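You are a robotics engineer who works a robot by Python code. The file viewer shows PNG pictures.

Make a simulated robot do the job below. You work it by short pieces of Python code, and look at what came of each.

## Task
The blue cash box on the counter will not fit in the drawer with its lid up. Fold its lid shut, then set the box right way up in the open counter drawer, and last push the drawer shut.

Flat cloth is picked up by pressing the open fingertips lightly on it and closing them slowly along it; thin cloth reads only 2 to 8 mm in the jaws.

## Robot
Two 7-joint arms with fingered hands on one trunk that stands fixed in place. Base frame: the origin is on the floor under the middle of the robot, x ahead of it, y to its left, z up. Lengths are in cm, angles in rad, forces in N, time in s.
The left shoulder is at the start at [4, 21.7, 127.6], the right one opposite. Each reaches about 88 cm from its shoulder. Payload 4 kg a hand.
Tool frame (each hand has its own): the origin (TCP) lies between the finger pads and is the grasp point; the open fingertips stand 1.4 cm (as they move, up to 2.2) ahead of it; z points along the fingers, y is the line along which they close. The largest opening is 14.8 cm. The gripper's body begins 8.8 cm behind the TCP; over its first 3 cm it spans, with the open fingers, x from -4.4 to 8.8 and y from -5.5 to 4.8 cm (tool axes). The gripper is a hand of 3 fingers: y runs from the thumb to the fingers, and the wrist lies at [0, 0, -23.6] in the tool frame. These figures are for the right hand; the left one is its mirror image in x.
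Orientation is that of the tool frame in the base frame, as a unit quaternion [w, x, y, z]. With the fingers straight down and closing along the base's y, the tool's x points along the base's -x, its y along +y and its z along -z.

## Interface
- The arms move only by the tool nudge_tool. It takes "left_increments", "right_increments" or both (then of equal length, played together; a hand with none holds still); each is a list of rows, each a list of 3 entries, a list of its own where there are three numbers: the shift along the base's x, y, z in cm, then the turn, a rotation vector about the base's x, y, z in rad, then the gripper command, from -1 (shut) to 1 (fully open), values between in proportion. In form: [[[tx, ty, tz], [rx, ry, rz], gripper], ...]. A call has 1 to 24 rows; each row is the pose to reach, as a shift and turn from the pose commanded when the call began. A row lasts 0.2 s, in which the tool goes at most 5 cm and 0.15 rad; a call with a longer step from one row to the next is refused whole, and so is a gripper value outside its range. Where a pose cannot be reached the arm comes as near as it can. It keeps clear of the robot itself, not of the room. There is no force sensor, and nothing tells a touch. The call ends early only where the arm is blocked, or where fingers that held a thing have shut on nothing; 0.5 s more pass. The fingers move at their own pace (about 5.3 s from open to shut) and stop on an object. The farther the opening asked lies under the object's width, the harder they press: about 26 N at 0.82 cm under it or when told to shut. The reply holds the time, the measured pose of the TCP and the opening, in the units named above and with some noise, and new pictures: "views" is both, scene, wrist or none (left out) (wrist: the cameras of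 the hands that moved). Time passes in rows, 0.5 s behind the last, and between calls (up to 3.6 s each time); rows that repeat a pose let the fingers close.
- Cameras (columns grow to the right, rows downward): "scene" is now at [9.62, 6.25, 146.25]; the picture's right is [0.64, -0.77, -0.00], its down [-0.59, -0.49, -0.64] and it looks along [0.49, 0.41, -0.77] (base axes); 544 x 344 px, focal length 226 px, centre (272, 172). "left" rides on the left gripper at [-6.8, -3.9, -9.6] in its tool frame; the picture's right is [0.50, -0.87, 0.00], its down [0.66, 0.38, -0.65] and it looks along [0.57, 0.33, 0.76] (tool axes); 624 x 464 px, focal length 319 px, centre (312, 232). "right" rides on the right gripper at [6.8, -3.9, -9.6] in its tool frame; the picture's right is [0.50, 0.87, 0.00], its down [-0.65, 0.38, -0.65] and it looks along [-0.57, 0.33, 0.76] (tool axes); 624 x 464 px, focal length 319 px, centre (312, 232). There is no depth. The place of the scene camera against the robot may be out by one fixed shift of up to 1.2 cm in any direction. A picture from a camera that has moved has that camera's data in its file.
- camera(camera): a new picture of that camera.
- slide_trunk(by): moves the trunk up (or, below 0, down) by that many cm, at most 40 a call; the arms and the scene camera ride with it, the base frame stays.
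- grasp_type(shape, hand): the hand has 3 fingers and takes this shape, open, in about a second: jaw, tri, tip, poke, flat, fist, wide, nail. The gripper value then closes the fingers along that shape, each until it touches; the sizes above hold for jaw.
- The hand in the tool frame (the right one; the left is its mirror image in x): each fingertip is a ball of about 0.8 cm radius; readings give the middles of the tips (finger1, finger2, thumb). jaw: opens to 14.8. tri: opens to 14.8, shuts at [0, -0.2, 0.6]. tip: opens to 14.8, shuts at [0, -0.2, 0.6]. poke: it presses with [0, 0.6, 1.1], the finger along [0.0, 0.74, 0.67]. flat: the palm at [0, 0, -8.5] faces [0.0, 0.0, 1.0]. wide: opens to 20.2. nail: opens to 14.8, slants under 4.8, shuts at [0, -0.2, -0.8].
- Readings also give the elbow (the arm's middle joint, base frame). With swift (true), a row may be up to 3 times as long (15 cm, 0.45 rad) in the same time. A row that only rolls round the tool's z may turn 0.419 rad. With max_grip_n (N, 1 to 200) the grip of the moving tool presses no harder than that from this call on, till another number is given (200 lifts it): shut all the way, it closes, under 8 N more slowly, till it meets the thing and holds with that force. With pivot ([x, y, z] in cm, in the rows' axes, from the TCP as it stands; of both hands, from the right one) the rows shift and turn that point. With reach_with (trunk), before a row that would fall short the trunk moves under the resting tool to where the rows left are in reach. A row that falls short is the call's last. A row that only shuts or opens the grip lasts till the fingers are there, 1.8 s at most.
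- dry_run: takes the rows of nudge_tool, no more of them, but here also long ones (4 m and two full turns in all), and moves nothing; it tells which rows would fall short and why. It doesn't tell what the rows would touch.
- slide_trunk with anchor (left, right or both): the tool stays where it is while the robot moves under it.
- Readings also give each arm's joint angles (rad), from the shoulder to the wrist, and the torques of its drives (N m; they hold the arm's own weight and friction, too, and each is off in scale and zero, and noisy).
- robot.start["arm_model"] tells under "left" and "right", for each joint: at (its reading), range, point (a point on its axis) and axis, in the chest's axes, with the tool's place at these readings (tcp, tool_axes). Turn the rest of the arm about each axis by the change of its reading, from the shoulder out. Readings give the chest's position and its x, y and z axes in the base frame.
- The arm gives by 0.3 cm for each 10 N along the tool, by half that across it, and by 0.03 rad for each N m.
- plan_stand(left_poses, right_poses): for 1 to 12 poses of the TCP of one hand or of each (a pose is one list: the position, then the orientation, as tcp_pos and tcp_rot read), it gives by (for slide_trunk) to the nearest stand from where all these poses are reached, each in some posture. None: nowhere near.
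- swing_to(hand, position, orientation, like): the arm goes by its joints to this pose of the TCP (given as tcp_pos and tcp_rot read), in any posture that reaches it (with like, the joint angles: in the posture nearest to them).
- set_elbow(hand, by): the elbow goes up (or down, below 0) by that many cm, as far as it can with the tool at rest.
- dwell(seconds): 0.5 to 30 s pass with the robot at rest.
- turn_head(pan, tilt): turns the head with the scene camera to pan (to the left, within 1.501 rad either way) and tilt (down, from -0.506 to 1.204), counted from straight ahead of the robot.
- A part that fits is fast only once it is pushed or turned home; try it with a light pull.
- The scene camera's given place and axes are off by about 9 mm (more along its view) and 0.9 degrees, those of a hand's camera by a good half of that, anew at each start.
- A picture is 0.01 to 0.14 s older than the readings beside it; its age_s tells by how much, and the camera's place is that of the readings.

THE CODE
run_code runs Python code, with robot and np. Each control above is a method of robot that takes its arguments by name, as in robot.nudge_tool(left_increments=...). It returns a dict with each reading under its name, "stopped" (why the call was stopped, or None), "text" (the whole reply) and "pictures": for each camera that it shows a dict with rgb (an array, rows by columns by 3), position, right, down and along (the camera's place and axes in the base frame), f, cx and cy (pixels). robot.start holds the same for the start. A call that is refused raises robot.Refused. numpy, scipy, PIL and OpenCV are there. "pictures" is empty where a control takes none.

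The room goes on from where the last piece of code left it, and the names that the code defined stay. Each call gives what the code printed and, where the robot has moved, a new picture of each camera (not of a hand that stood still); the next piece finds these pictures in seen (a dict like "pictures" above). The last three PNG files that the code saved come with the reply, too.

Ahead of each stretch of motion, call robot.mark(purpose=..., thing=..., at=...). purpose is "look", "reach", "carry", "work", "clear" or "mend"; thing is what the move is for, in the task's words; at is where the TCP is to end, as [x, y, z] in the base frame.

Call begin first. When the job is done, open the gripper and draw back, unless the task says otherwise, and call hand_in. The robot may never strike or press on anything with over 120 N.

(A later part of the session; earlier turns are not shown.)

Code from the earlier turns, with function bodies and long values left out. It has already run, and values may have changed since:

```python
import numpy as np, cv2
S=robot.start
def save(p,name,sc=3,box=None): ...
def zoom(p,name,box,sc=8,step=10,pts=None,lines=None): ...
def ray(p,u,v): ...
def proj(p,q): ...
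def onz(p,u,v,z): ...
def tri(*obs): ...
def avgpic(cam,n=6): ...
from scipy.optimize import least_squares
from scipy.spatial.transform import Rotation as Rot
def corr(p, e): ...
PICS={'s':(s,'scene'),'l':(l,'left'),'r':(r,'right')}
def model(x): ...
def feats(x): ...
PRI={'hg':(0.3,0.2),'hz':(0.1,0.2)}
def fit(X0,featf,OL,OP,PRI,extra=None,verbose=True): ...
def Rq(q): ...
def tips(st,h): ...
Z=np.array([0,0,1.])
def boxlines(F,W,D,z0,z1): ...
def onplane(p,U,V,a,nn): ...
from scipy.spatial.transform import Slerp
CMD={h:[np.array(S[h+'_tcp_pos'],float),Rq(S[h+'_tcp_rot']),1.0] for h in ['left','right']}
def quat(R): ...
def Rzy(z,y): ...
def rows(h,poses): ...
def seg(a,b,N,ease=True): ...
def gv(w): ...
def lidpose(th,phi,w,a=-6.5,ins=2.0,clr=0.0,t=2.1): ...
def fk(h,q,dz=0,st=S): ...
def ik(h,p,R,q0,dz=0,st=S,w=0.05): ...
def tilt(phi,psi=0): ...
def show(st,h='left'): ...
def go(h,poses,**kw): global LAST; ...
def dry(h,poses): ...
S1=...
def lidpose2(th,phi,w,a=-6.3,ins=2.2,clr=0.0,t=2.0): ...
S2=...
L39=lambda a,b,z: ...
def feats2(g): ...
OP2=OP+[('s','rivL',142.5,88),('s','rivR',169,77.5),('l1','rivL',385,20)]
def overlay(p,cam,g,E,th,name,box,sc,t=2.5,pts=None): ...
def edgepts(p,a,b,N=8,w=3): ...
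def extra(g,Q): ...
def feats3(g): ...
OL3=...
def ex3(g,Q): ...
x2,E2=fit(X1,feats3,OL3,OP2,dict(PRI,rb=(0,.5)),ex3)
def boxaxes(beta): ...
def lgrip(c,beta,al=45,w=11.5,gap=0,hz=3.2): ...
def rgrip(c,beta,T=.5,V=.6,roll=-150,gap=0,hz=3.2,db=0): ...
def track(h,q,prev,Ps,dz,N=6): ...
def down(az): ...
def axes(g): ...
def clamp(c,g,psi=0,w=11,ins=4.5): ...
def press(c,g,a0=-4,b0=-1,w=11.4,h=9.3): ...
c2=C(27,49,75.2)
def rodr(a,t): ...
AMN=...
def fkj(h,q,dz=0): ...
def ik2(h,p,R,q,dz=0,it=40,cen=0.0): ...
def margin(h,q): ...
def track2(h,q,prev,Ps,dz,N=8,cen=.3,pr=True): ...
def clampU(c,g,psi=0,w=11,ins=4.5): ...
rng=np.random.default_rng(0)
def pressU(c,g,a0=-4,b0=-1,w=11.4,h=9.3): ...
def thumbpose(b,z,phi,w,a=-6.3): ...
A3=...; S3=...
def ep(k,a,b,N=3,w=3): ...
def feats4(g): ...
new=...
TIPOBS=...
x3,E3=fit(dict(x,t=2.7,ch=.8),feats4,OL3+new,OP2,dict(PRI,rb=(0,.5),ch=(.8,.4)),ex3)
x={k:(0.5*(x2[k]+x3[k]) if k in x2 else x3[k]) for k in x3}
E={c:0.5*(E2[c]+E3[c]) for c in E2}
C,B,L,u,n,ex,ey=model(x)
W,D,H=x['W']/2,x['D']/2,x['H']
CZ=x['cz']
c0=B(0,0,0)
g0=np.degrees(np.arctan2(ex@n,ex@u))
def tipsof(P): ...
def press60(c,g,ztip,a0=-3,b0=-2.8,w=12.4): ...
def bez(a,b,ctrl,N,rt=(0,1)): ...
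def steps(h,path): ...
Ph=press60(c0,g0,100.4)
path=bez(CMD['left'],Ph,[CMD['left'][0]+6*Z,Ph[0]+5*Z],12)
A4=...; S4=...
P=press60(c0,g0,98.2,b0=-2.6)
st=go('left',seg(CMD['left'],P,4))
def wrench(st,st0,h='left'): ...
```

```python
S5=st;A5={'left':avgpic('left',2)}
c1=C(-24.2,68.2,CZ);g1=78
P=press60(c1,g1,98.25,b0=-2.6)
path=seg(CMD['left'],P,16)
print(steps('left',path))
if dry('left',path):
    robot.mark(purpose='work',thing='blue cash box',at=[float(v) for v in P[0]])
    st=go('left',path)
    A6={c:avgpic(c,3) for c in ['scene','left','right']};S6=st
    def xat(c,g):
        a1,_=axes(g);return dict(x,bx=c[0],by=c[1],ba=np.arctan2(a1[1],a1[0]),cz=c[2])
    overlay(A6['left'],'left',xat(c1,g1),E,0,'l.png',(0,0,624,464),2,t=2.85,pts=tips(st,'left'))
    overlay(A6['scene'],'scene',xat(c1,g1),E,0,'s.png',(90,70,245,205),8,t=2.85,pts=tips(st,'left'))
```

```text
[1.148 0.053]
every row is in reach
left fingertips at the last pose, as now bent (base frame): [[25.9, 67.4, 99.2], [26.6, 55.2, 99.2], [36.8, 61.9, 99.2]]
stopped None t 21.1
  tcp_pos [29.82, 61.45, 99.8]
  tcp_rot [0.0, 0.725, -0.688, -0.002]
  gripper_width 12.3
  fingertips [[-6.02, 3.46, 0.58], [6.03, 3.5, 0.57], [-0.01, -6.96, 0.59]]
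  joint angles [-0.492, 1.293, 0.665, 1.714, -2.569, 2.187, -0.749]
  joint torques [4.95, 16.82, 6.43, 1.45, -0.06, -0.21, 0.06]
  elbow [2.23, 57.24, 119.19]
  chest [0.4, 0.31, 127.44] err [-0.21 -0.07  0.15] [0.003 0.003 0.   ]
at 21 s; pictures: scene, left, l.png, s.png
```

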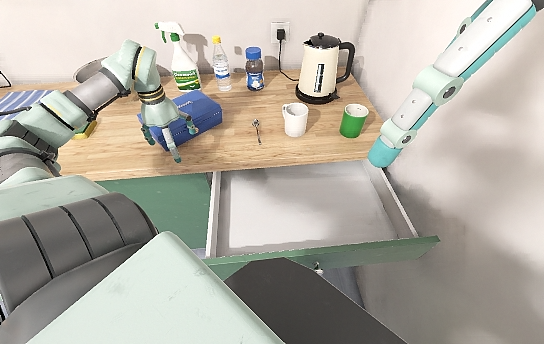

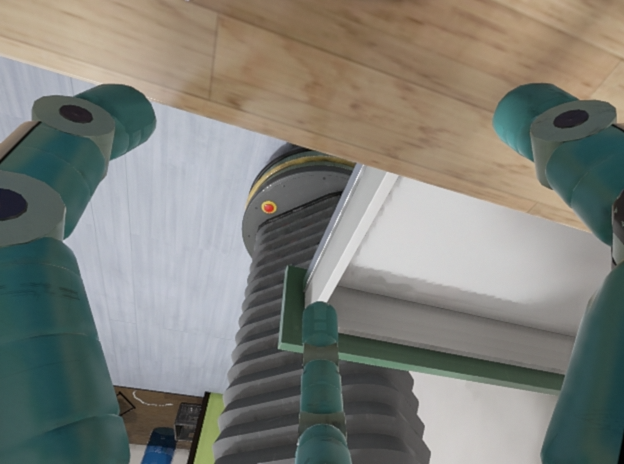

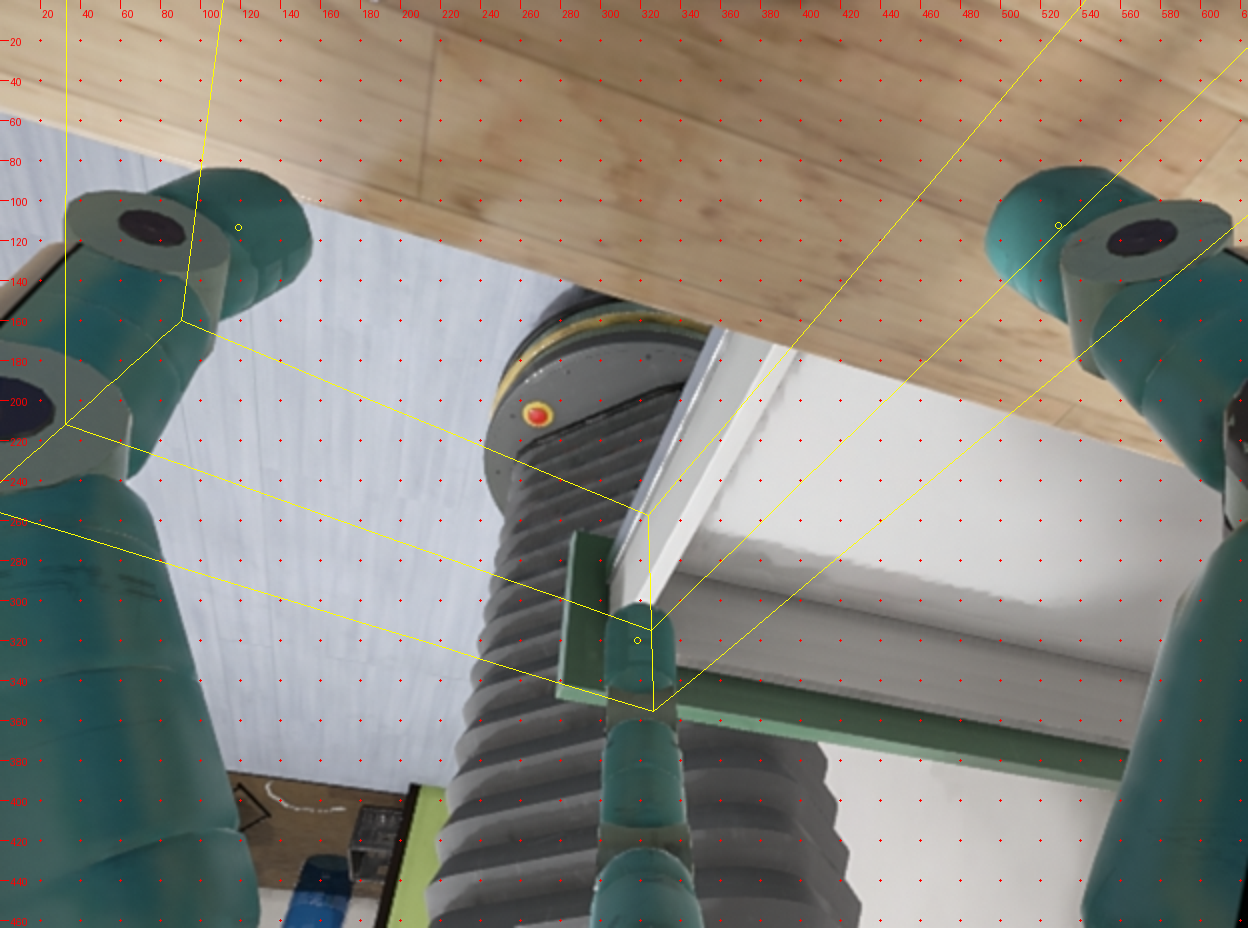

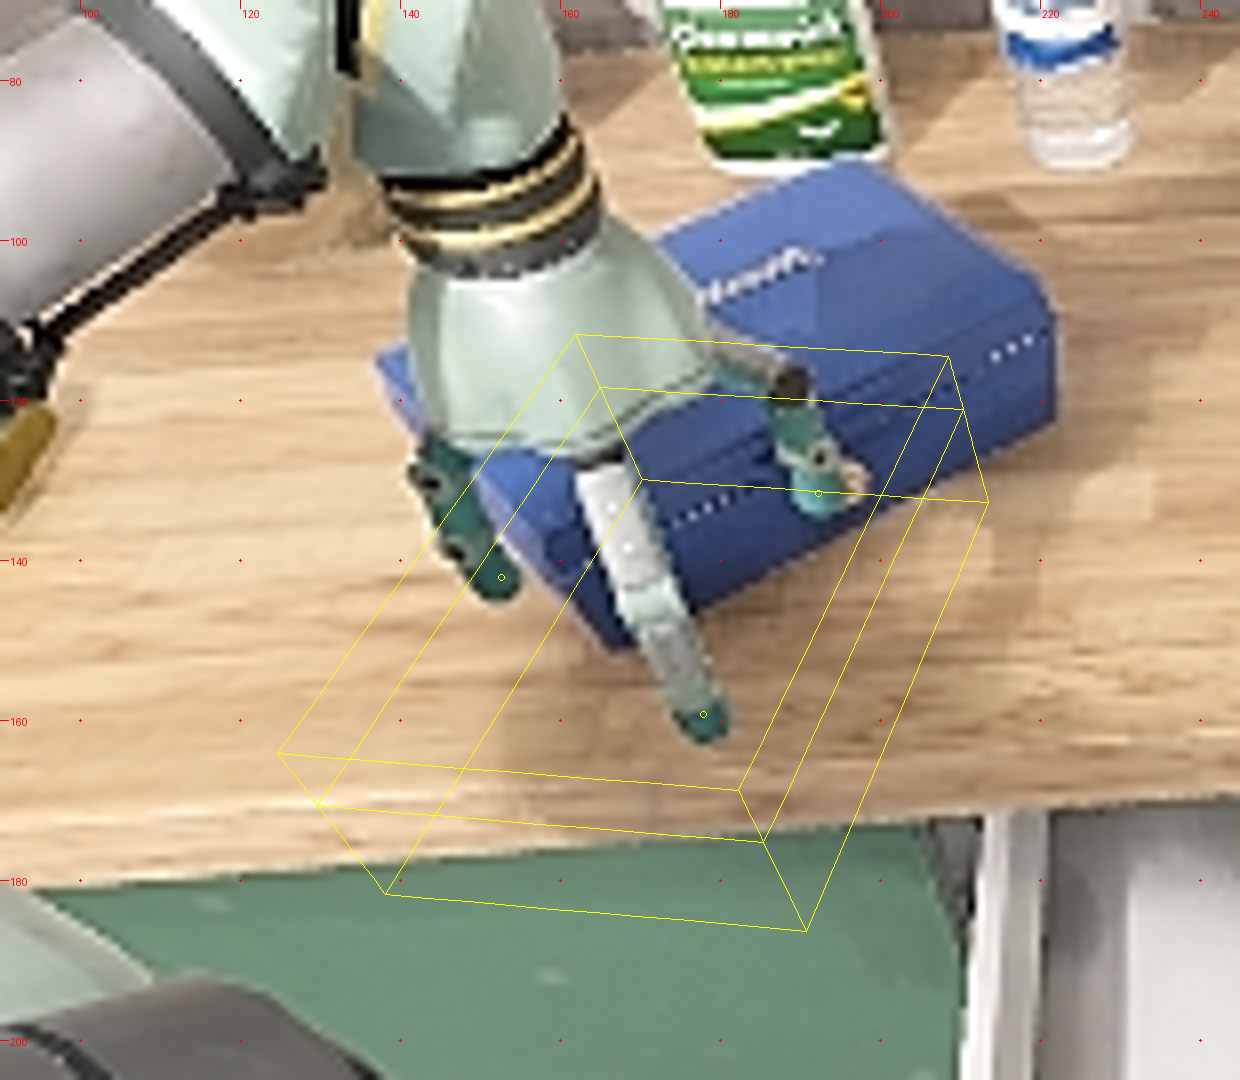

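```python
ZT=99.2
overlay(A6['scene'],'scene',x,E,0,'s.png',(110,60,245,165),9,t=2.85)
def hook(c,g,phi,ac=-2.5,ins=2.6,clr=0,w=11.2,dz=0):
    a1,b1=axes(g);ph=np.radians(phi)
    zt=b1*np.sin(ph)-Z*np.cos(ph);f=b1*np.cos(ph)+Z*np.sin(ph)   # f: toward the far finger
    Ep=c+ac*a1+D*b1;Ep[2]=ZT+dz
    M=Ep+ins*zt+(0.85+clr)*f
    th=a1*.866-f*.5
    return [M-0.6*zt+(w/2+.8)/2*f,Rzy(zt,-th),gv(w)]
for ph in [40,43,46,49]:
    P1=hook(c0,g0,ph,ins=-1.5,clr=1.8);P2=hook(c0,g0,ph,clr=.7)
    print(ph,np.linalg.norm(P2[0]-23.6*P2[1].apply([0,0,1])-[4,21.7,127.6]))
    path=bez(CMD['left'],P1,[CMD['left'][0]+8*Z,P1[0]+2*Z-6*ey],14)+seg(P1,P2,3)
    dry('left',path)
```

```text
40 63.835909886094875
left hand would fall short: row 16, 17 (row 16: joint 1 at its end (1 is at the shoulder); short by 1.4 cm and 0.0 rad; another posture of the arm reaches the last pose; with reach_with the robot looks for a place from which the rows are in reach)
left fingertips at the last pose, as now bent (base frame): [[41.1, 95.1, 104.9], [34.3, 87.8, 98.2], [46.3, 86.5, 98.2]]
43 63.029912153089036
left hand would fall short: row 16, 17 (row 16: joint 1 at its end (1 is at the shoulder); short by 0.5 cm and 0.0 rad; another posture of the arm reaches the last pose; with reach_with the robot looks for a place from which the rows are in reach)
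left fingertips at the last pose, as now bent (base frame): [[41.1, 94.8, 105.4], [34.3, 87.9, 98.3], [46.3, 86.5, 98.3]]
46 62.27016818501216
left hand would fall short: row 17 (row 17: joint 1 at its end (1 is at the shoulder); short by 1.1 cm and 0.0 rad; another posture of the arm reaches the last pose; with reach_with the robot looks for a place from which the rows are in reach)
left fingertips at the last pose, as now bent (base frame): [[41.0, 94.4, 106.0], [34.3, 87.9, 98.5], [46.3, 86.6, 98.4]]
49 61.56050987314184
left hand would fall short: row 17 (row 17: joint 1 at its end (1 is at the shoulder); short by 0.7 cm and 0.0 rad; another posture of the arm reaches the last pose; with reach_with the robot looks for a place from which the rows are in reach)
left fingertips at the last pose, as now bent (base frame): [[41.0, 94.1, 106.5], [34.3, 88.0, 98.6], [46.3, 86.6, 98.6]]
at 21 s; pictures: scene, s.png
```

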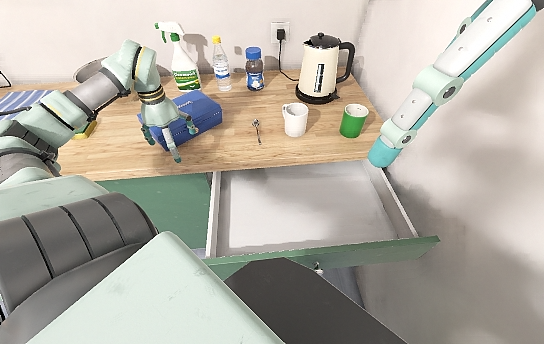

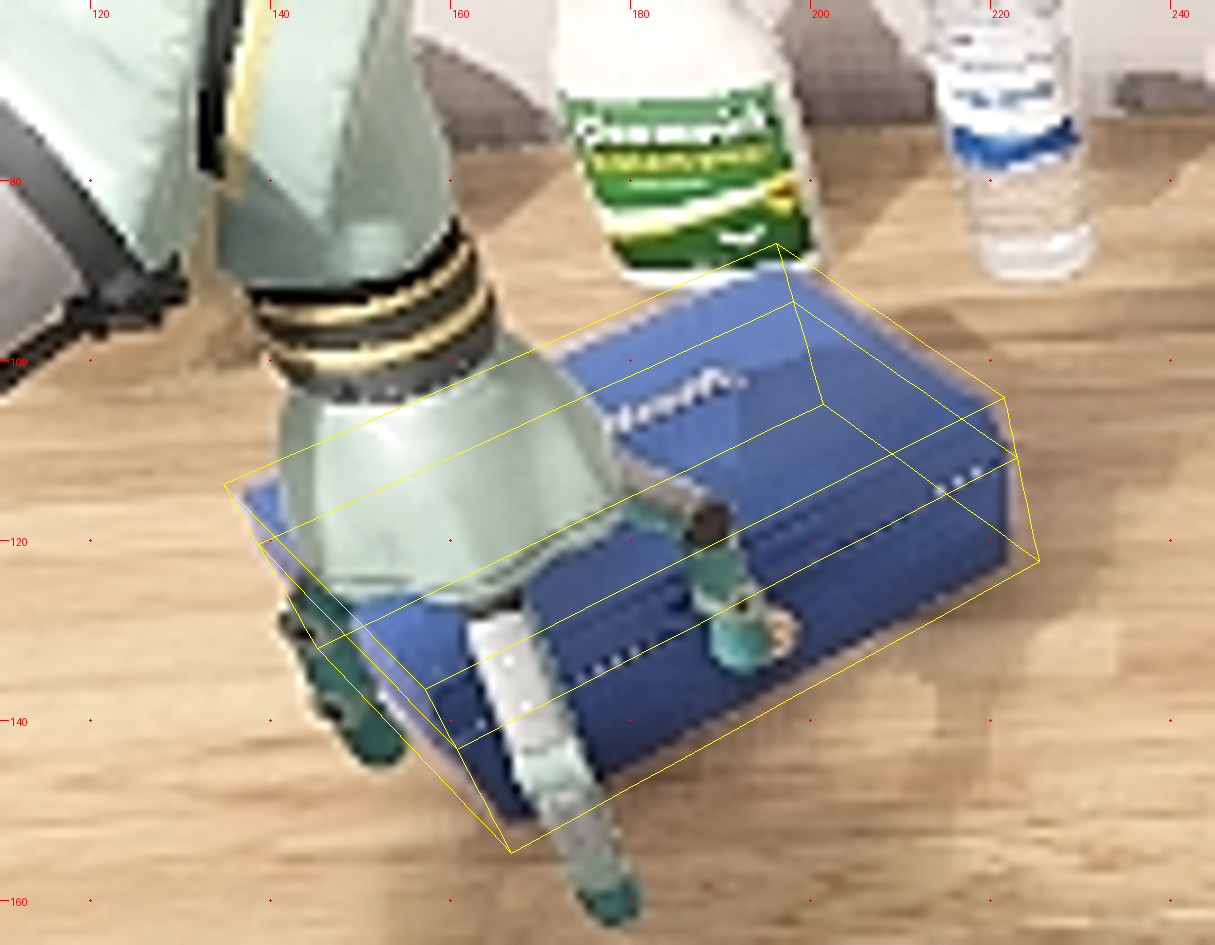

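```python
def sols(h,P,dz=0,N=40,tol=.6,cen=.3):
    out=[]
    for k in range(N):
        q,e=ik2(h,P[0],P[1],rng.uniform(AMN[h]['lo'],AMN[h]['hi']),dz,it=80,cen=cen)
        if e<.1 and not any(np.abs(q-o).max()<tol for o in out):out.append(q)
    return out
def unz(p):return np.round([p@u,p@n,p[2]],1)
qn=np.array(S6['left_joint angles']);print('now',qn)
P2=hook(c0,g0,41,clr=.7)
for dz in [0,-10]:
    print('dz',dz)
    for q in sorted(sols('left',P2,dz),key=lambda q:np.linalg.norm(q-qn))[:8]:print(q.round(2),round(margin('left',q),2),unz(fkj('left',q,dz)[2][3]))
c1=C(-17,67,CZ)
print('clamp')
for q in sorted(sols('left',clampU(c1,72,ins=-2),0,N=60,cen=0),key=lambda q:q[1]):print(q.round(2),round(margin('left',q),2),unz(fkj('left',q)[2][3]))
print('drawer')
for q in sorted(sols('left',clampU(c2,0,10),0,N=60,cen=0),key=lambda q:q[2]):print(q.round(2),round(margin('left',q),2),unz(fkj('left',q)[2][3]))
```

```text
now [-0.492  1.293  0.665  1.714 -2.569  2.187 -0.749]
dz 0
[ 1.1   1.18 -1.01  0.55 -2.67  1.19 -1.44] 0.19 [-25.   52.1 121.6]
[ 1.66  1.14 -2.51  0.56 -1.69  0.86 -1.2 ] 0.06 [-23.4  53.2 126.7]
[ 1.67  0.86  2.55  0.55 -0.01  0.59 -1.63] 0.02 [-16.8  54.6 127.4]
[ 1.22  0.74  1.33  0.55 -0.93 -1.04  1.6 ] 0.52 [-14.5  53.9 119.6]
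[ 0.98  0.85  0.63  0.55 -0.11 -1.29  1.89] 0.52 [-18.5  52.7 116.9]
[ 0.93  0.91  0.4   0.55  2.53  1.32 -1.89] 0.34 [-20.1  52.4 116.9]
[ 0.94  1.11 -0.47  0.55  0.83 -1.29  2.28] 0.52 [-24.2  52.  119.5]
[ 1.63  1.15 -2.42  0.55  1.84 -0.88  2.39] 0.15 [-23.6  53.1 126.5]
dz -10
[-1.13  1.95  0.64  0.65 -1.97  1.12 -1.35] 0.02 [-25.6  52.2 121.9]
[-1.02  2.11 -0.04  0.65 -1.29  0.86 -1.33] 0.13 [-22.4  52.7 124.8]
[ 1.38  1.25 -1.12  0.65 -2.79  1.44 -1.6 ] 0.08 [-26.3  52.1 116.2]
[ 1.8   1.25 -2.    0.65 -2.31  1.26 -1.42] 0.56 [-26.4  52.  119.7]
[ 2.02  0.86  2.55  0.65 -0.39  0.7  -1.58] 0.02 [-17.9  53.7 125.2]
[ 1.72  0.71  1.82  0.65  0.86  0.87 -2.12] 0.61 [-12.9  54.7 120.8]
[ 1.36  0.74  1.09  0.65 -0.74 -1.3   1.61] 0.62 [-13.9  54.6 113.8]
[ 1.15  0.89  0.51  0.65  2.23  1.53 -2.14] 0.62 [-18.4  53.8 111. ]
clamp
[-0.13 -0.29  1.52  2.02 -1.88  1.22 -1.74] 0.11 [-10.3   9.5  92.1]
[ 0.01 -0.29  1.69  2.02  1.95 -1.44  2.15] 0.11 [-7.1 12.9 91.8]
[-0.57 -0.15  0.99  2.02  2.11 -0.55  1.71] 0.25 [-23.3   3.1  96. ]
[ 0.45 -0.12  2.22  2.02 -2.65  2.25 -2.3 ] 0.21 [-1.2 27.  93.9]
[ 0.57 -0.01  2.38  2.02  2.3  -2.65  2.69] 0.19 [-1.2 32.2 95.7]
[-0.77  0.02  0.73  2.02  2.84 -0.26  0.92] 0.02 [-31.3   3.3  99.9]
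[-0.83  0.09  0.65  2.02 -2.84 -0.25  0.35] 0.02 [-34.1   4.1 101.5]
[-0.88  0.16  0.58  2.02  0.56  0.3   2.98] 0.02 [-36.1   5.1 102.8]
[-0.96  0.29  0.45  2.02 -1.93 -0.48 -0.36] 0.2 [-39.8   7.7 105.5]
[-0.92  1.2  -0.51  2.02 -0.77 -1.93 -0.05] 0.23 [-43.3  34.8 116.7]
[-0.87  1.23 -0.59  2.02  1.11  1.99  1.82] 0.28 [-42.8  35.7 116.8]
[ 0.39  1.32 -2.14  2.02  0.71  2.84  1.33] 0.02 [-35.   44.8 116.3]
[-0.03  1.35 -1.64  2.02 -0.23 -2.51  0.41] 0.35 [-37.6  42.6 116.7]
[ 2.76  1.8   1.91  2.02 -0.42 -2.33  0.25] 0.2 [-39.5  40.6 116.9]
[2.28 1.91 2.55 2.02 1.11 1.99 1.82] 0.02 [-42.8  35.9 116.8]
[ 2.28  1.91  2.55  2.02 -0.71 -1.99 -0.01] 0.02 [-42.8  35.9 116.8]
drawer
[ 1.09  0.71 -2.55  1.41  1.2   1.34  2.55] 0.02 [-11.2  51.4 112.2]
[ 1.09  0.71 -2.55  1.41 -1.18 -1.34  0.17] 0.02 [-11.2  51.4 112.2]
[ 0.51  0.9  -1.44  1.42 -2.12 -0.69  0.23] 0.74 [-22.6  45.9 105.9]
[ 0.31  0.86 -1.11  1.41  0.32  0.57 -2.98] 0.02 [-24.4  43.1 103.5]
[ 0.21  0.82 -0.9   1.41 -2.84 -0.53  0.66] 0.02 [-25.1  41.  101.8]
[ 0.06  0.7  -0.56  1.41  2.84 -0.57  1.13] 0.02 [-25.2  36.8  98.7]
[ 0.01  0.63 -0.43  1.41 -0.83  0.62 -2.15] 0.85 [-24.9  35.   97.5]
[-0.05  0.41 -0.06  1.41  2.19 -0.91  1.68] 0.67 [-21.7  29.2  93.9]
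[-0.05  0.35  0.03  1.41 -1.55  1.   -1.93] 0.75 [-20.5  27.9  93.2]
[ 0.05  0.01  0.54  1.42 -2.2   1.56 -2.1 ] 0.41 [-10.8  22.6  91.3]
[ 0.51 -0.29  1.46  1.41  2.82  2.5  -2.98] 0.02 [ 5.6 25.4 96.6]
[ 0.73 -0.28  1.82  1.41  1.57 -2.83  2.15] 0.04 [  9.1  29.5 100.3]
[ 1.09 -0.02  2.55  1.41  0.55 -2.62  1.34] 0.02 [  9.   40.9 108.6]
at 21 s; pictures: none, as the robot has not moved
```

```python
def clear_over(path,c,g):
    a1,b1=axes(g);o=[]
    for P in path:
        r=(P[2]+1)/2*14.8/2+.8
        pts=[]
        for an in (30,150,270):
            d=np.array([np.cos(np.radians(an)),np.sin(np.radians(an)),0])
            pts+=[d*r+[0,0,.6],d*(r+6.4)/2+[0,0,-2],d*6.4+[0,0,-4.6],d*3.9+[0,0,-9]]
        pts.append([-7.5,-4.3,-10])
        T=P[0]+P[1].apply(np.array(pts))-c
        q=np.c_[np.abs(T@a1)-W,np.abs(T@b1)-D,np.abs(T[:,2]-(ZT-CZ)/2)-(ZT-CZ)/2]
        dd=np.linalg.norm(np.maximum(q,0),axis=1)+np.minimum(q.max(1),0)-.85
        o.append(round(float(dd.min()),1))
    return o
ph=41
P1=hook(c0,g0,ph,ins=-1.2,clr=1.5);P2=hook(c0,g0,ph,clr=.7)
for rt,up in [((0,1),7),((0,.75),8),((0,.6),9)]:
    path=bez(CMD['left'],P1,[CMD['left'][0]+up*Z,P1[0]+1.5*Z-6*ey],18,rt)+seg(P1,P2,3)
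    print(rt,steps('left',path),clear_over(path,c0,g0));dry('left',path)
```

```text
(0, 1) [2.643 0.068] [1.7, 1.8, 2.1, 2.9, 3.8, 3.7, 3.4, 3.6, 3.0, 3.0, 2.9, 2.7, 2.5, 2.3, 2.1, 1.9, 1.7, 1.8, 1.3, 1.3, 0.7]
left hand would fall short: row 20, 21 (row 20: joint 1 at its end (1 is at the shoulder); short by 1.3 cm and 0.0 rad; another posture of the arm reaches the last pose; with reach_with the robot looks for a place from which the rows are in reach)
left fingertips at the last pose, as now bent (base frame): [[41.1, 95.0, 105.1], [34.3, 87.8, 98.2], [46.3, 86.5, 98.2]]
(0, 0.75) [2.641 0.09 ] [1.7, 1.9, 2.5, 3.5, 4.6, 4.1, 3.7, 3.7, 3.0, 3.0, 2.9, 2.7, 2.5, 2.3, 2.1, 1.9, 1.8, 1.8, 1.3, 1.3, 0.7]
left hand would fall short: row 20, 21 (row 20: joint 1 at its end (1 is at the shoulder); short by 1.3 cm and 0.0 rad; another posture of the arm reaches the last pose; with reach_with the robot looks for a place from which the rows are in reach)
left fingertips at the last pose, as now bent (base frame): [[41.1, 95.0, 105.1], [34.3, 87.8, 98.2], [46.3, 86.5, 98.2]]
(0, 0.6) [2.64  0.113] [1.7, 2.0, 2.9, 4.1, 5.1, 4.5, 4.0, 3.6, 3.2, 3.2, 3.1, 2.9, 2.7, 2.4, 2.2, 1.9, 1.8, 1.8, 1.3, 1.3, 0.7]
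left hand would fall short: row 20, 21 (row 20: joint 1 at its end (1 is at the shoulder); short by 1.3 cm and 0.0 rad; another posture of the arm reaches the last pose; with reach_with the robot looks for a place from which the rows are in reach)
left fingertips at the last pose, as now bent (base frame): [[41.1, 95.0, 105.1], [34.3, 87.8, 98.2], [46.3, 86.5, 98.2]]
at 21 s; pictures: scene
```

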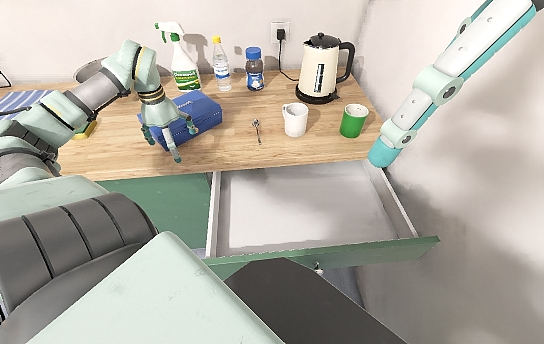

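```python
def hook(c,g,phi,ac=-2.5,ins=2.6,clr=0,w=11.2,psi=0):
    a1,b1=axes(g);ph=np.radians(phi);ps=np.radians(psi)
    z0=b1*np.sin(ph)-Z*np.cos(ph);f=b1*np.cos(ph)+Z*np.sin(ph)
    zt=z0*np.cos(ps)+a1*np.sin(ps);a2=a1*np.cos(ps)-z0*np.sin(ps)
    Ep=c+ac*a1+D*b1;Ep[2]=ZT
    M=Ep+ins*zt+(0.85+clr)*f
    th=a2*.866-f*.5
    return [M-0.6*zt+(w/2+.8)/2*f,Rzy(zt,-th),gv(w)]
for ph,ps in [(38,8),(41,8),(44,8),(38,12),(41,12)]:
    P1=hook(c0,g0,ph,ac=-3.5,ins=-1.5,clr=1.5,psi=ps);P2=hook(c0,g0,ph,ac=-3.5,ins=2.9,clr=.6,psi=ps)
    path=bez(CMD['left'],P1,[CMD['left'][0]+8*Z,P1[0]+1.5*Z-6*ey],14,(0,.8))+seg(P1,P2,4)
    print(ph,ps,steps('left',path),min(clear_over(path[:14],c0,g0)));dry('left',path)
```

```text
38 8 [3.358 0.11 ] 1.4
left hand would fall short: row 18 (row 18: joint 1 at its end (1 is at the shoulder); short by 0.7 cm and 0.0 rad; another posture of the arm reaches the last pose; with reach_with the robot looks for a place from which the rows are in reach)
left fingertips at the last pose, as now bent (base frame): [[40.5, 95.4, 104.2], [33.8, 88.4, 97.2], [45.6, 86.1, 98.5]]
41 8 [3.324 0.114] 1.5
every row is in reach
left fingertips at the last pose, as now bent (base frame): [[40.5, 95.1, 104.8], [33.8, 88.6, 97.3], [45.6, 86.1, 98.6]]
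44 8 [3.289 0.118] 1.5
every row is in reach
left fingertips at the last pose, as now bent (base frame): [[40.5, 94.8, 105.4], [33.8, 88.6, 97.5], [45.6, 86.2, 98.7]]
38 12 [3.355 0.113] 1.2
every row is in reach
left fingertips at the last pose, as now bent (base frame): [[40.7, 95.4, 104.3], [34.1, 88.6, 96.9], [45.7, 85.8, 98.8]]
41 12 [3.321 0.117] 1.2
every row is in reach
left fingertips at the last pose, as now bent (base frame): [[40.7, 95.1, 104.8], [34.1, 88.8, 97.1], [45.7, 85.8, 98.9]]
at 21 s; pictures: scene
```

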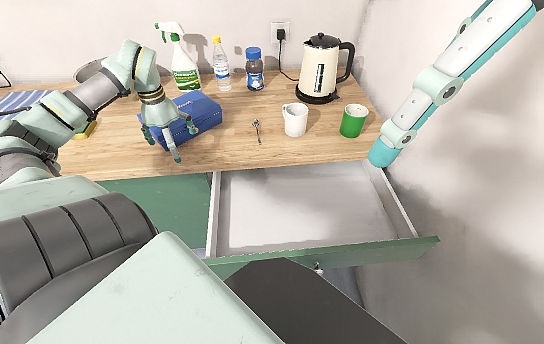

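```python
def pullpath(c,g,g_end,n_end,eta,ds=1.0):
    o=[];n0=c@n;g_0=g
    while c@n>n_end+1e-6:
        an=np.radians(g-eta);d=-n*np.cos(an)+u*np.sin(an);st_=min(ds,(c@n-n_end)/np.cos(an))
        c=c+d*st_;g=g_0+(g_end-g_0)*(n0-c@n)/(n0-n_end);o.append((c,g))
    return o
PP=pullpath(c0,g0,68,67.3,28);print([(unz(c)[:2].tolist(),round(g)) for c,g in PP])
P1=hook(c0,g0,42,ac=-3.5,ins=-1.5,clr=1.6,psi=8);P2=hook(c0,g0,42,ac=-3.5,ins=3.0,clr=.5,psi=8)
path=bez(CMD['left'],P1,[CMD['left'][0]+9*Z,P1[0]+2*Z-6*ey],14,(0,.8))+seg(P1,P2,4)
pull=[hook(c,g,42-1.3*i,ac=-3.5,ins=3.1+.08*i,psi=8-.5*i) for i,(c,g) in enumerate(PP[:6])]
if dry('left',path+pull):
    robot.mark(purpose='mend',thing='blue cash box',at=[float(v) for v in pull[-1][0]])
    st=go('left',path+pull)
    A7={c:avgpic(c,3) for c in ['scene','left']};S7=st
    c,g=PP[5]
    overlay(A7['left'],'left',xat(c,g),E,0,'l.png',(0,0,624,464),2,t=2.85,pts=tips(st,'left'))
    overlay(A7['scene'],'scene',xat(c,g),E,0,'s.png',(110,60,275,185),8,t=2.85,pts=tips(st,'left'))
```

```text
[([-24.0, 82.2], 41), ([-23.7, 81.2], 42), ([-23.5, 80.2], 44), ([-23.2, 79.3], 46), ([-22.9, 78.3], 48), ([-22.6, 77.4], 49), ([-22.2, 76.4], 51), ([-21.8, 75.5], 53), ([-21.4, 74.6], 55), ([-20.9, 73.7], 56), ([-20.5, 72.8], 58), ([-20.0, 72.0], 59), ([-19.4, 71.1], 61), ([-18.9, 70.3], 63), ([-18.3, 69.4], 64), ([-17.7, 68.6], 66), ([-17.1, 67.8], 67), ([-16.7, 67.3], 68)]
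every row is in reach
left fingertips at the last pose, as now bent (base frame): [[33.9, 89.7, 102.9], [28.6, 81.2, 96.4], [40.6, 81.4, 97.3]]
stopped None t 26.4
  tcp_pos [34.41, 84.0, 99.6]
  tcp_rot [0.183, -0.497, 0.811, 0.247]
  gripper_width 11.36
  fingertips [[-5.56, 3.24, 0.63], [5.65, 3.33, 0.62], [0.0, -6.36, 0.58]]
  joint angles [-0.784, 2.019, -0.297, 1.19, -1.695, 0.644, -0.548]
  joint torques [7.87, 12.29, 2.32, -1.26, 0.02, 0.09, -0.3]
  elbow [16.68, 55.15, 136.36]
  chest [0.4, 0.41, 127.45] err [-0.1   0.24  0.4 ] [-0.001 -0.004  0.004]
at 26 s; pictures: scene, left, l.png, s.png
```

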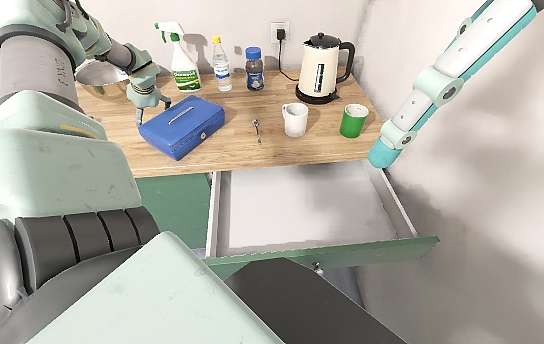

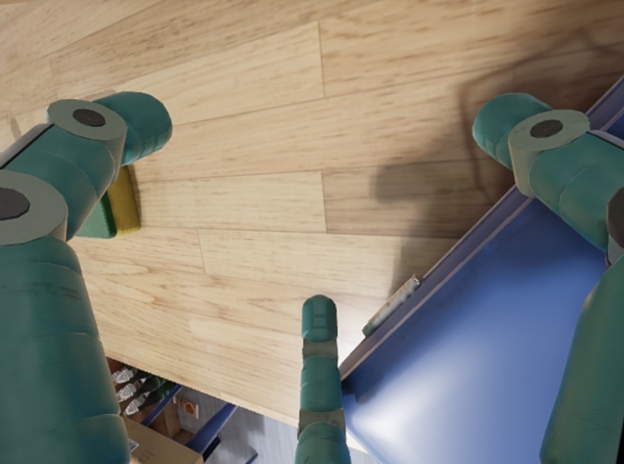

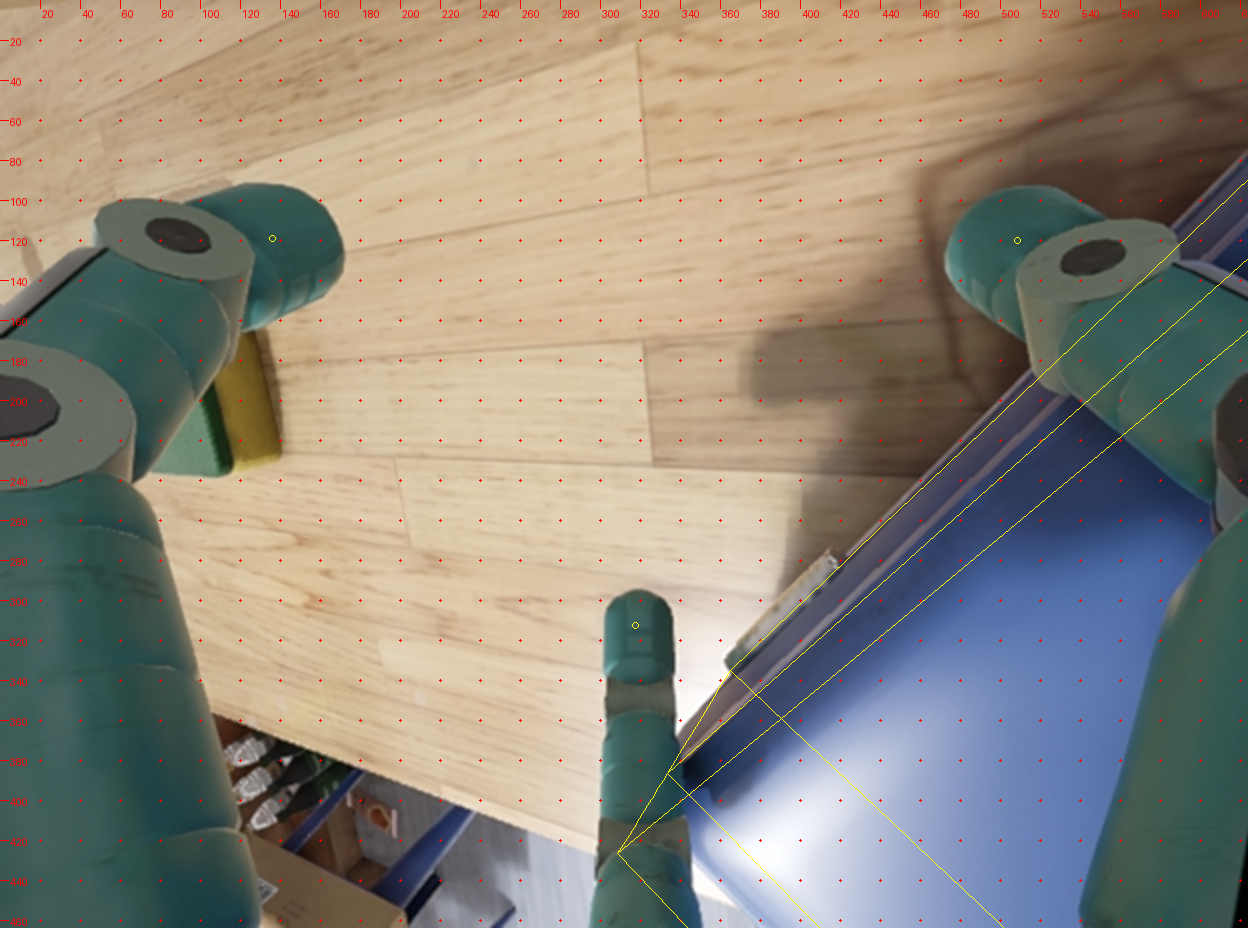

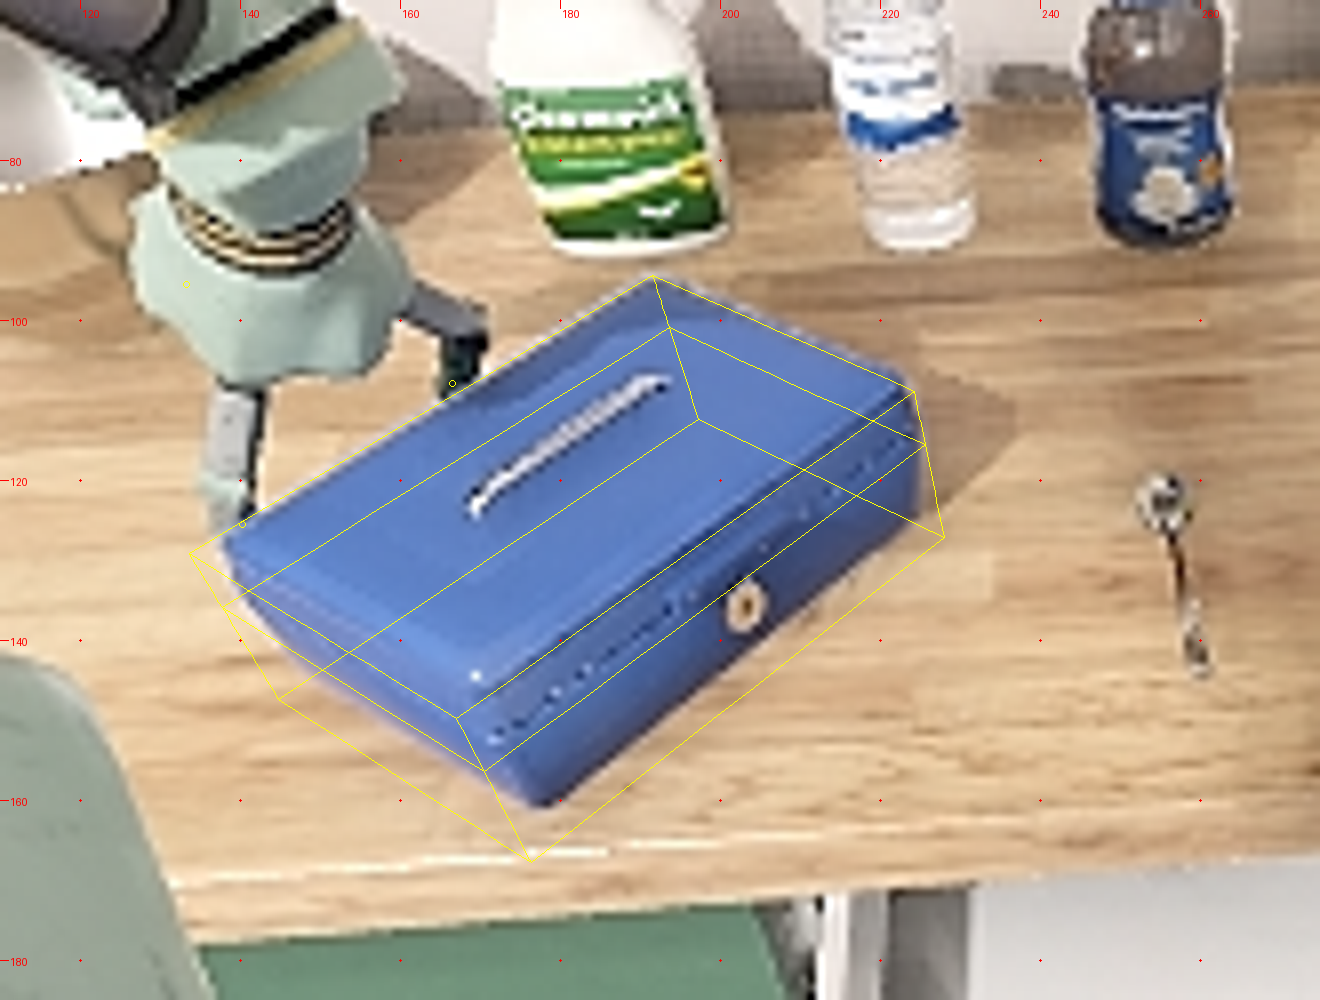

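```python
REF=dict(lock=(195.6,130.8,94.3),hl=(164.5,115,99.3),hr=(192.5,102.3,99.3),flb=(167,151.7,CZ+.1),frb=(222,122.3,CZ+.1),blt=(137,114.7,98.8))
p4=corr(A4['scene'],E['scene'])
RB={k:np.array([(onz(p4,U,V,z)-c0)@ex,(onz(p4,U,V,z)-c0)@ey]) for k,(U,V,z) in REF.items()};print({k:v.round(1) for k,v in RB.items()})
def boxpose(p,obs,dz=0):
    p=corr(p,E['scene']);Wd={k:onz(p,U,V,REF[k][2]+dz) for k,(U,V) in obs.items()}
    def f(v):
        a1,b1=axes(v[2]);return np.concatenate([(C(v[0],v[1],0)+RB[k][0]*a1+RB[k][1]*b1-Wd[k])[:2] for k in obs])
    o=least_squares(f,[-20,75,50]);print('box u,n,g',o.x.round(2),'res',o.fun.round(1));return C(o.x[0],o.x[1],CZ),o.x[2]
cb,gb=boxpose(A7['scene'],dict(lock=(203.3,135.6),hl=(169.3,124),hr=(193.5,107.5),flb=(177.7,161),frb=(225,124),blt=(138,127.5)))
a1,b1=axes(gb);T=tips(S7,'left')-cb;print(np.c_[T@a1,T@b1,T[:,2]].round(1))
for nm,U,V in [('spoon bowl left',252,123),('spoon end',259.8,144)]:print(nm,unz(onz(p4,U,V,CZ+.4)))
```

```text
{'lock': array([-0.1, -8.7]), 'hl': array([-5.4, -0. ]), 'hr': array([ 5.5, -0.2]), 'flb': array([-11.6,  -7.1]), 'frb': array([11.5, -7.5]), 'blt': array([-12. ,   7.8])}
box u,n,g [-22.47  78.85  51.36] res [ 0.  -0.1  0.   0.2  0.1 -0.1  0.  -0.1 -0.2  0.  -0.   0. ]
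[[-3.9 18.5 12. ]
 [-9.7 11.1  5.9]
 [ 1.4 10.2  6.9]]
spoon bowl left [ 1.1 82.4 91.2]
spoon end [ 3.4 70.3 91.2]
at 26 s; pictures: none, as the robot has not moved
```

```python
def greg(st,h='left'):
    q=np.array(st[h+'_joint angles']);e,R,P,J=fkj(h,q);A=J[3:].T/30;cols=[]
    pts=[(P[3],3),(P[5],4),(P[4],4),(P[5]+R[:,2]*12,7),(P[5]+R[:,2]*14+R@np.array([-6.8,-3.9,0]),7),(P[3]+A[3]*5,3)]
    for p_,k in pts:
        t=np.cross(A,(p_-P)/100)[:,2]*9.81;t[k:]=0;cols.append(t)
    return np.c_[np.array(cols).T,np.eye(7)]
FREEST=[S,S1,S2,S3,S4,S6]
wj=1/np.array([.8,.8,.5,.5,.12,.12,.08])
def gfit():
    Y=np.vstack([greg(s_)*wj[:,None] for s_ in FREEST]);t=np.concatenate([np.array(s_['left_joint torques'])*wj for s_ in FREEST])
    Rg=np.diag(np.r_[[.05]*6,wj*1.5]);return np.linalg.lstsq(np.vstack([Y,Rg]),np.r_[t,np.zeros(13)],rcond=None)[0]
gp=gfit();print(gp.round(2))
def force(st):
    dt=np.array(st['left_joint torques'])-greg(st)@gp
    e,R,P,J=fkj('left',np.array(st['left_joint angles']));J=np.vstack([J[:3]/100,J[3:]/30])
    Aq=np.vstack([J.T*wj[:,None],np.diag([.02,.02,.02,1,1,1])]);w_=-np.linalg.lstsq(Aq,np.r_[dt*wj,np.zeros(6)],rcond=None)[0]
    return dt.round(2),unz(w_[:3]),w_[3:].round(2)
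for s_ in FREEST+[S5,S7]:print(*force(s_))
```

```text
[ 1.39  0.46  2.54  0.71 -0.02 -0.06 -0.05 -0.04  0.06  0.16 -0.09 -0.09
  0.  ]
[-0.11  0.07 -0.05 -0.18 -0.04  0.01  0.02] [-0.1 -0.6 -0.4] [ 0.04 -0.14 -0.02]
[-0.06  0.54  0.17  0.5   0.02  0.08  0.01] [-1.7  1.2 -0.2] [-0.31 -0.12 -0.13]
[ 0.11  0.19  0.55 -0.37 -0.13  0.03 -0.07] [-0.6 -1.5 -1. ] [ 0.12 -0.39 -0.17]
[-0.66 -0.55  0.08  0.04  0.01 -0.09 -0.03] [-1.1 -1.1  1.8] [-0.18 -0.2  -0.16]
[-0.04 -0.66 -0.36  0.44 -0.08 -0.1   0.03] [-0.1  1.   1.6] [-0.3   0.19 -0.02]
[ 0.64  0.32 -0.25 -0.07  0.02 -0.13  0.06] [-1.9 -2.1  0.8] [ 0.05 -0.37 -0.06]
[-6.42 -2.96 -2.14  3.17  0.34  0.13 -0.06] [-1.7 -1.2 18.1] [ 0.22 -0.26  0.06]
[-1.51 -1.92 -0.08  2.95  0.36  0.24 -0.3 ] [-2.5  4.3  3.7] [-0.26 -0.19  0.21]
at 26 s; pictures: none, as the robot has not moved
```

```python
# hand pose relative to the measured box
def rel(c,g,P):
    a1,b1=axes(g);q=P[0]-c;return np.round([q@a1,q@b1,q[2]],2)
print(rel(cb,gb,CMD['left']),rel(cb,gb,hook(cb,gb,35.5,ac=-4.3,ins=3.5,psi=5.5,clr=-.9)))
PP2=pullpath(cb,gb,73,67.6,29)
path=[]
for i,(c,g) in enumerate(PP2):
    f=min(1,(i+1)/8)
    path.append(hook(c,g-2*(1-f),35.5-12*f,ac=-4.3+.3*f,ins=3.5,psi=5.5*(1-f),clr=-.9+.3*f))
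print(len(path),unz(PP2[-1][0]),steps('left',path))
if dry('left',path):
    robot.mark(purpose='work',thing='blue cash box',at=[float(v) for v in path[-1][0]])
    st=go('left',path)
    A8={c:avgpic(c,3) for c in ['scene','left','right']};S8=st;print(force(st))
    c,g=PP2[-1]
    overlay(A8['left'],'left',xat(c,g),E,0,'l.png',(0,0,624,464),2,t=2.85,pts=tips(st,'left'))
    overlay(A8['scene'],'scene',xat(c,g),E,0,'s.png',(110,80,275,205),8,t=2.85,pts=tips(st,'left'))
```

```text
[-4.   12.65  8.36] [-4.02 12.67  7.84]
14 [-15.2  67.6  90.8] [1.363 0.05 ]
every row is in reach
left fingertips at the last pose, as now bent (base frame): [[24.5, 73.4, 100.1], [23.6, 62.9, 96.2], [33.5, 68.2, 96.2]]
stopped None t 29.7
  tcp_pos [27.32, 68.0, 97.99]
  tcp_rot [0.056, -0.681, 0.704, 0.194]
  gripper_width 11.25
  fingertips [[-5.56, 3.24, 0.63], [5.53, 3.17, 0.59], [-0.01, -6.38, 0.48]]
  joint angles [-0.555, 2.173, -0.497, 1.709, -1.635, 0.845, -0.038]
  joint torques [8.62, 13.98, 3.47, -2.04, -0.1, -0.16, -0.04]
  elbow [16.54, 52.66, 142.84]
  chest [0.38, 0.38, 127.45] err [-0.22  0.07  0.07] [-0.003 -0.003  0.002]
(array([-0.4 , -0.62,  1.08,  0.82,  0.15, -0.2 , -0.04]), array([-3.2, -0.1,  2.6]), array([-0.33, -0.4 , -0.04]))
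at 30 s; pictures: scene, left, l.png, s.png
```

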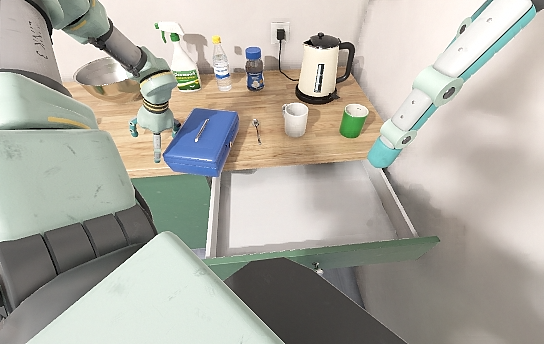

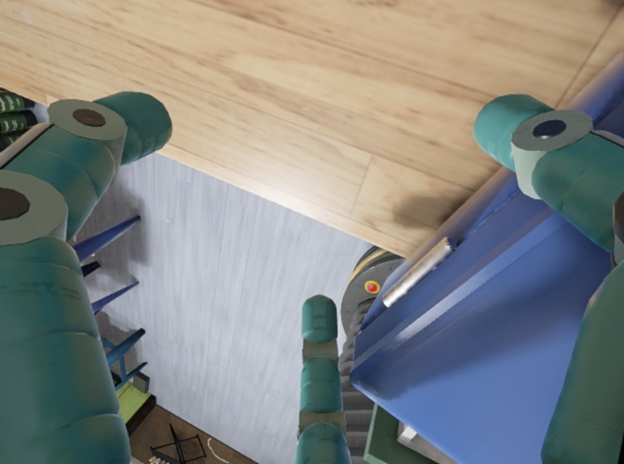

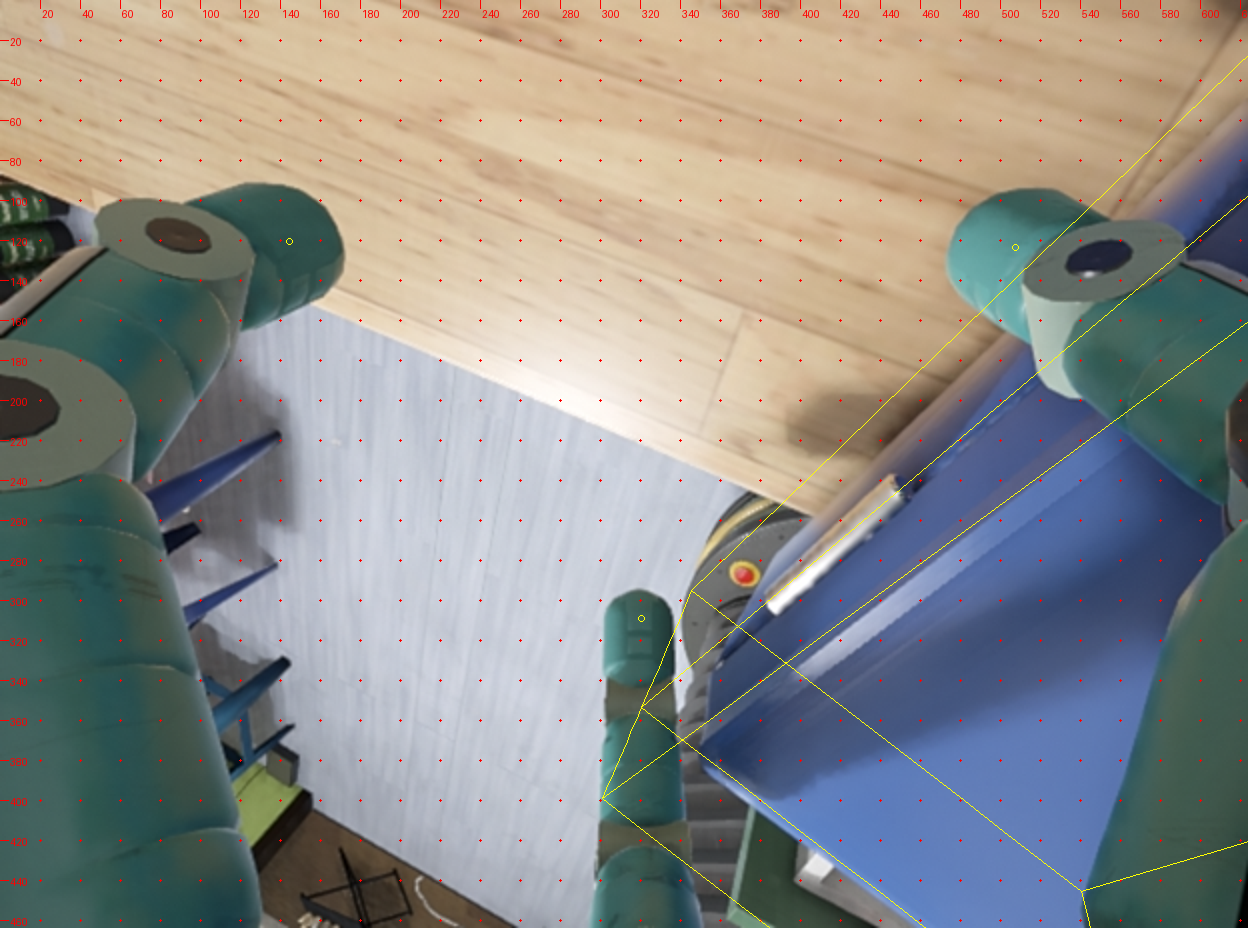

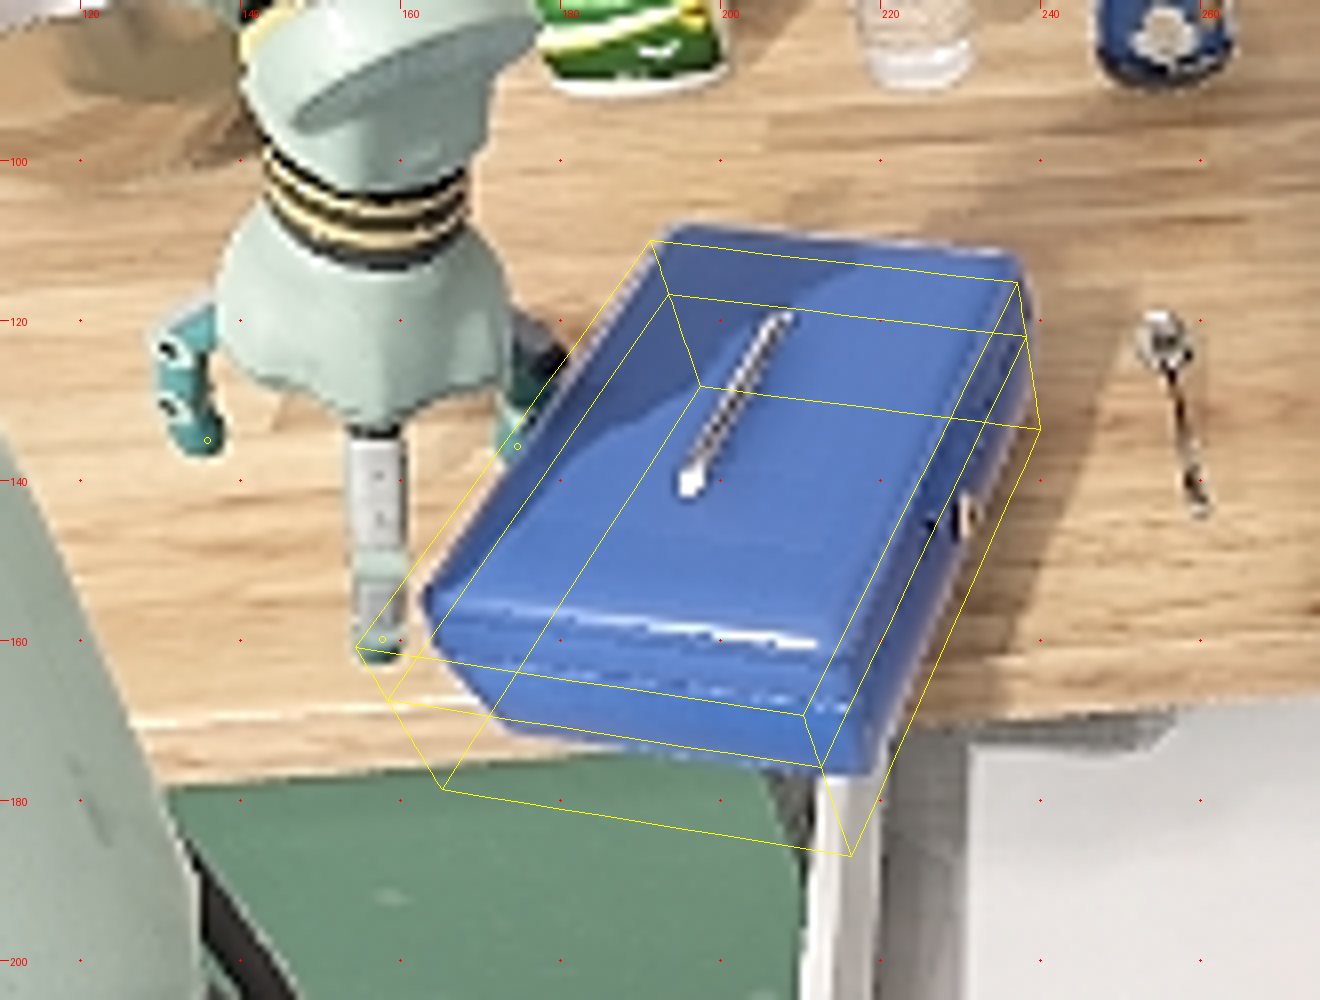

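```python
cb,gb=boxpose(A8['scene'],dict(lock=(231,144.5),hl=(195.7,141.3),hr=(208.7,119.3),flb=(218.3,176.5),blt=(162.5,155)))
a1,b1=axes(gb);T=tips(S8,'left')-cb;print(np.c_[T@a1,T@b1,T[:,2]].round(1))
overlay(A8['scene'],'scene',xat(cb,gb),E,0,'s.png',(140,95,275,195),10,t=2.85,pts=tips(st,'left'))
overlay(A8['right'],'right',xat(cb,gb),E,0,'r.png',(400,140,624,360),5,t=2.85)
overlay(A8['left'],'left',xat(cb,gb),E,0,'l.png',(280,0,624,464),2.5,t=2.85)
```

```text
box u,n,g [-14.58  70.18  75.49] res [ 0.1  0.1  0.1 -0.1 -0.  -0.  -0.2  0.1  0.  -0.1]
[[ -6.   19.2   9.1]
 [-11.9  10.6   5.3]
 [ -0.8  10.1   5.5]]
at 30 s; pictures: s.png, r.png, l.png
```

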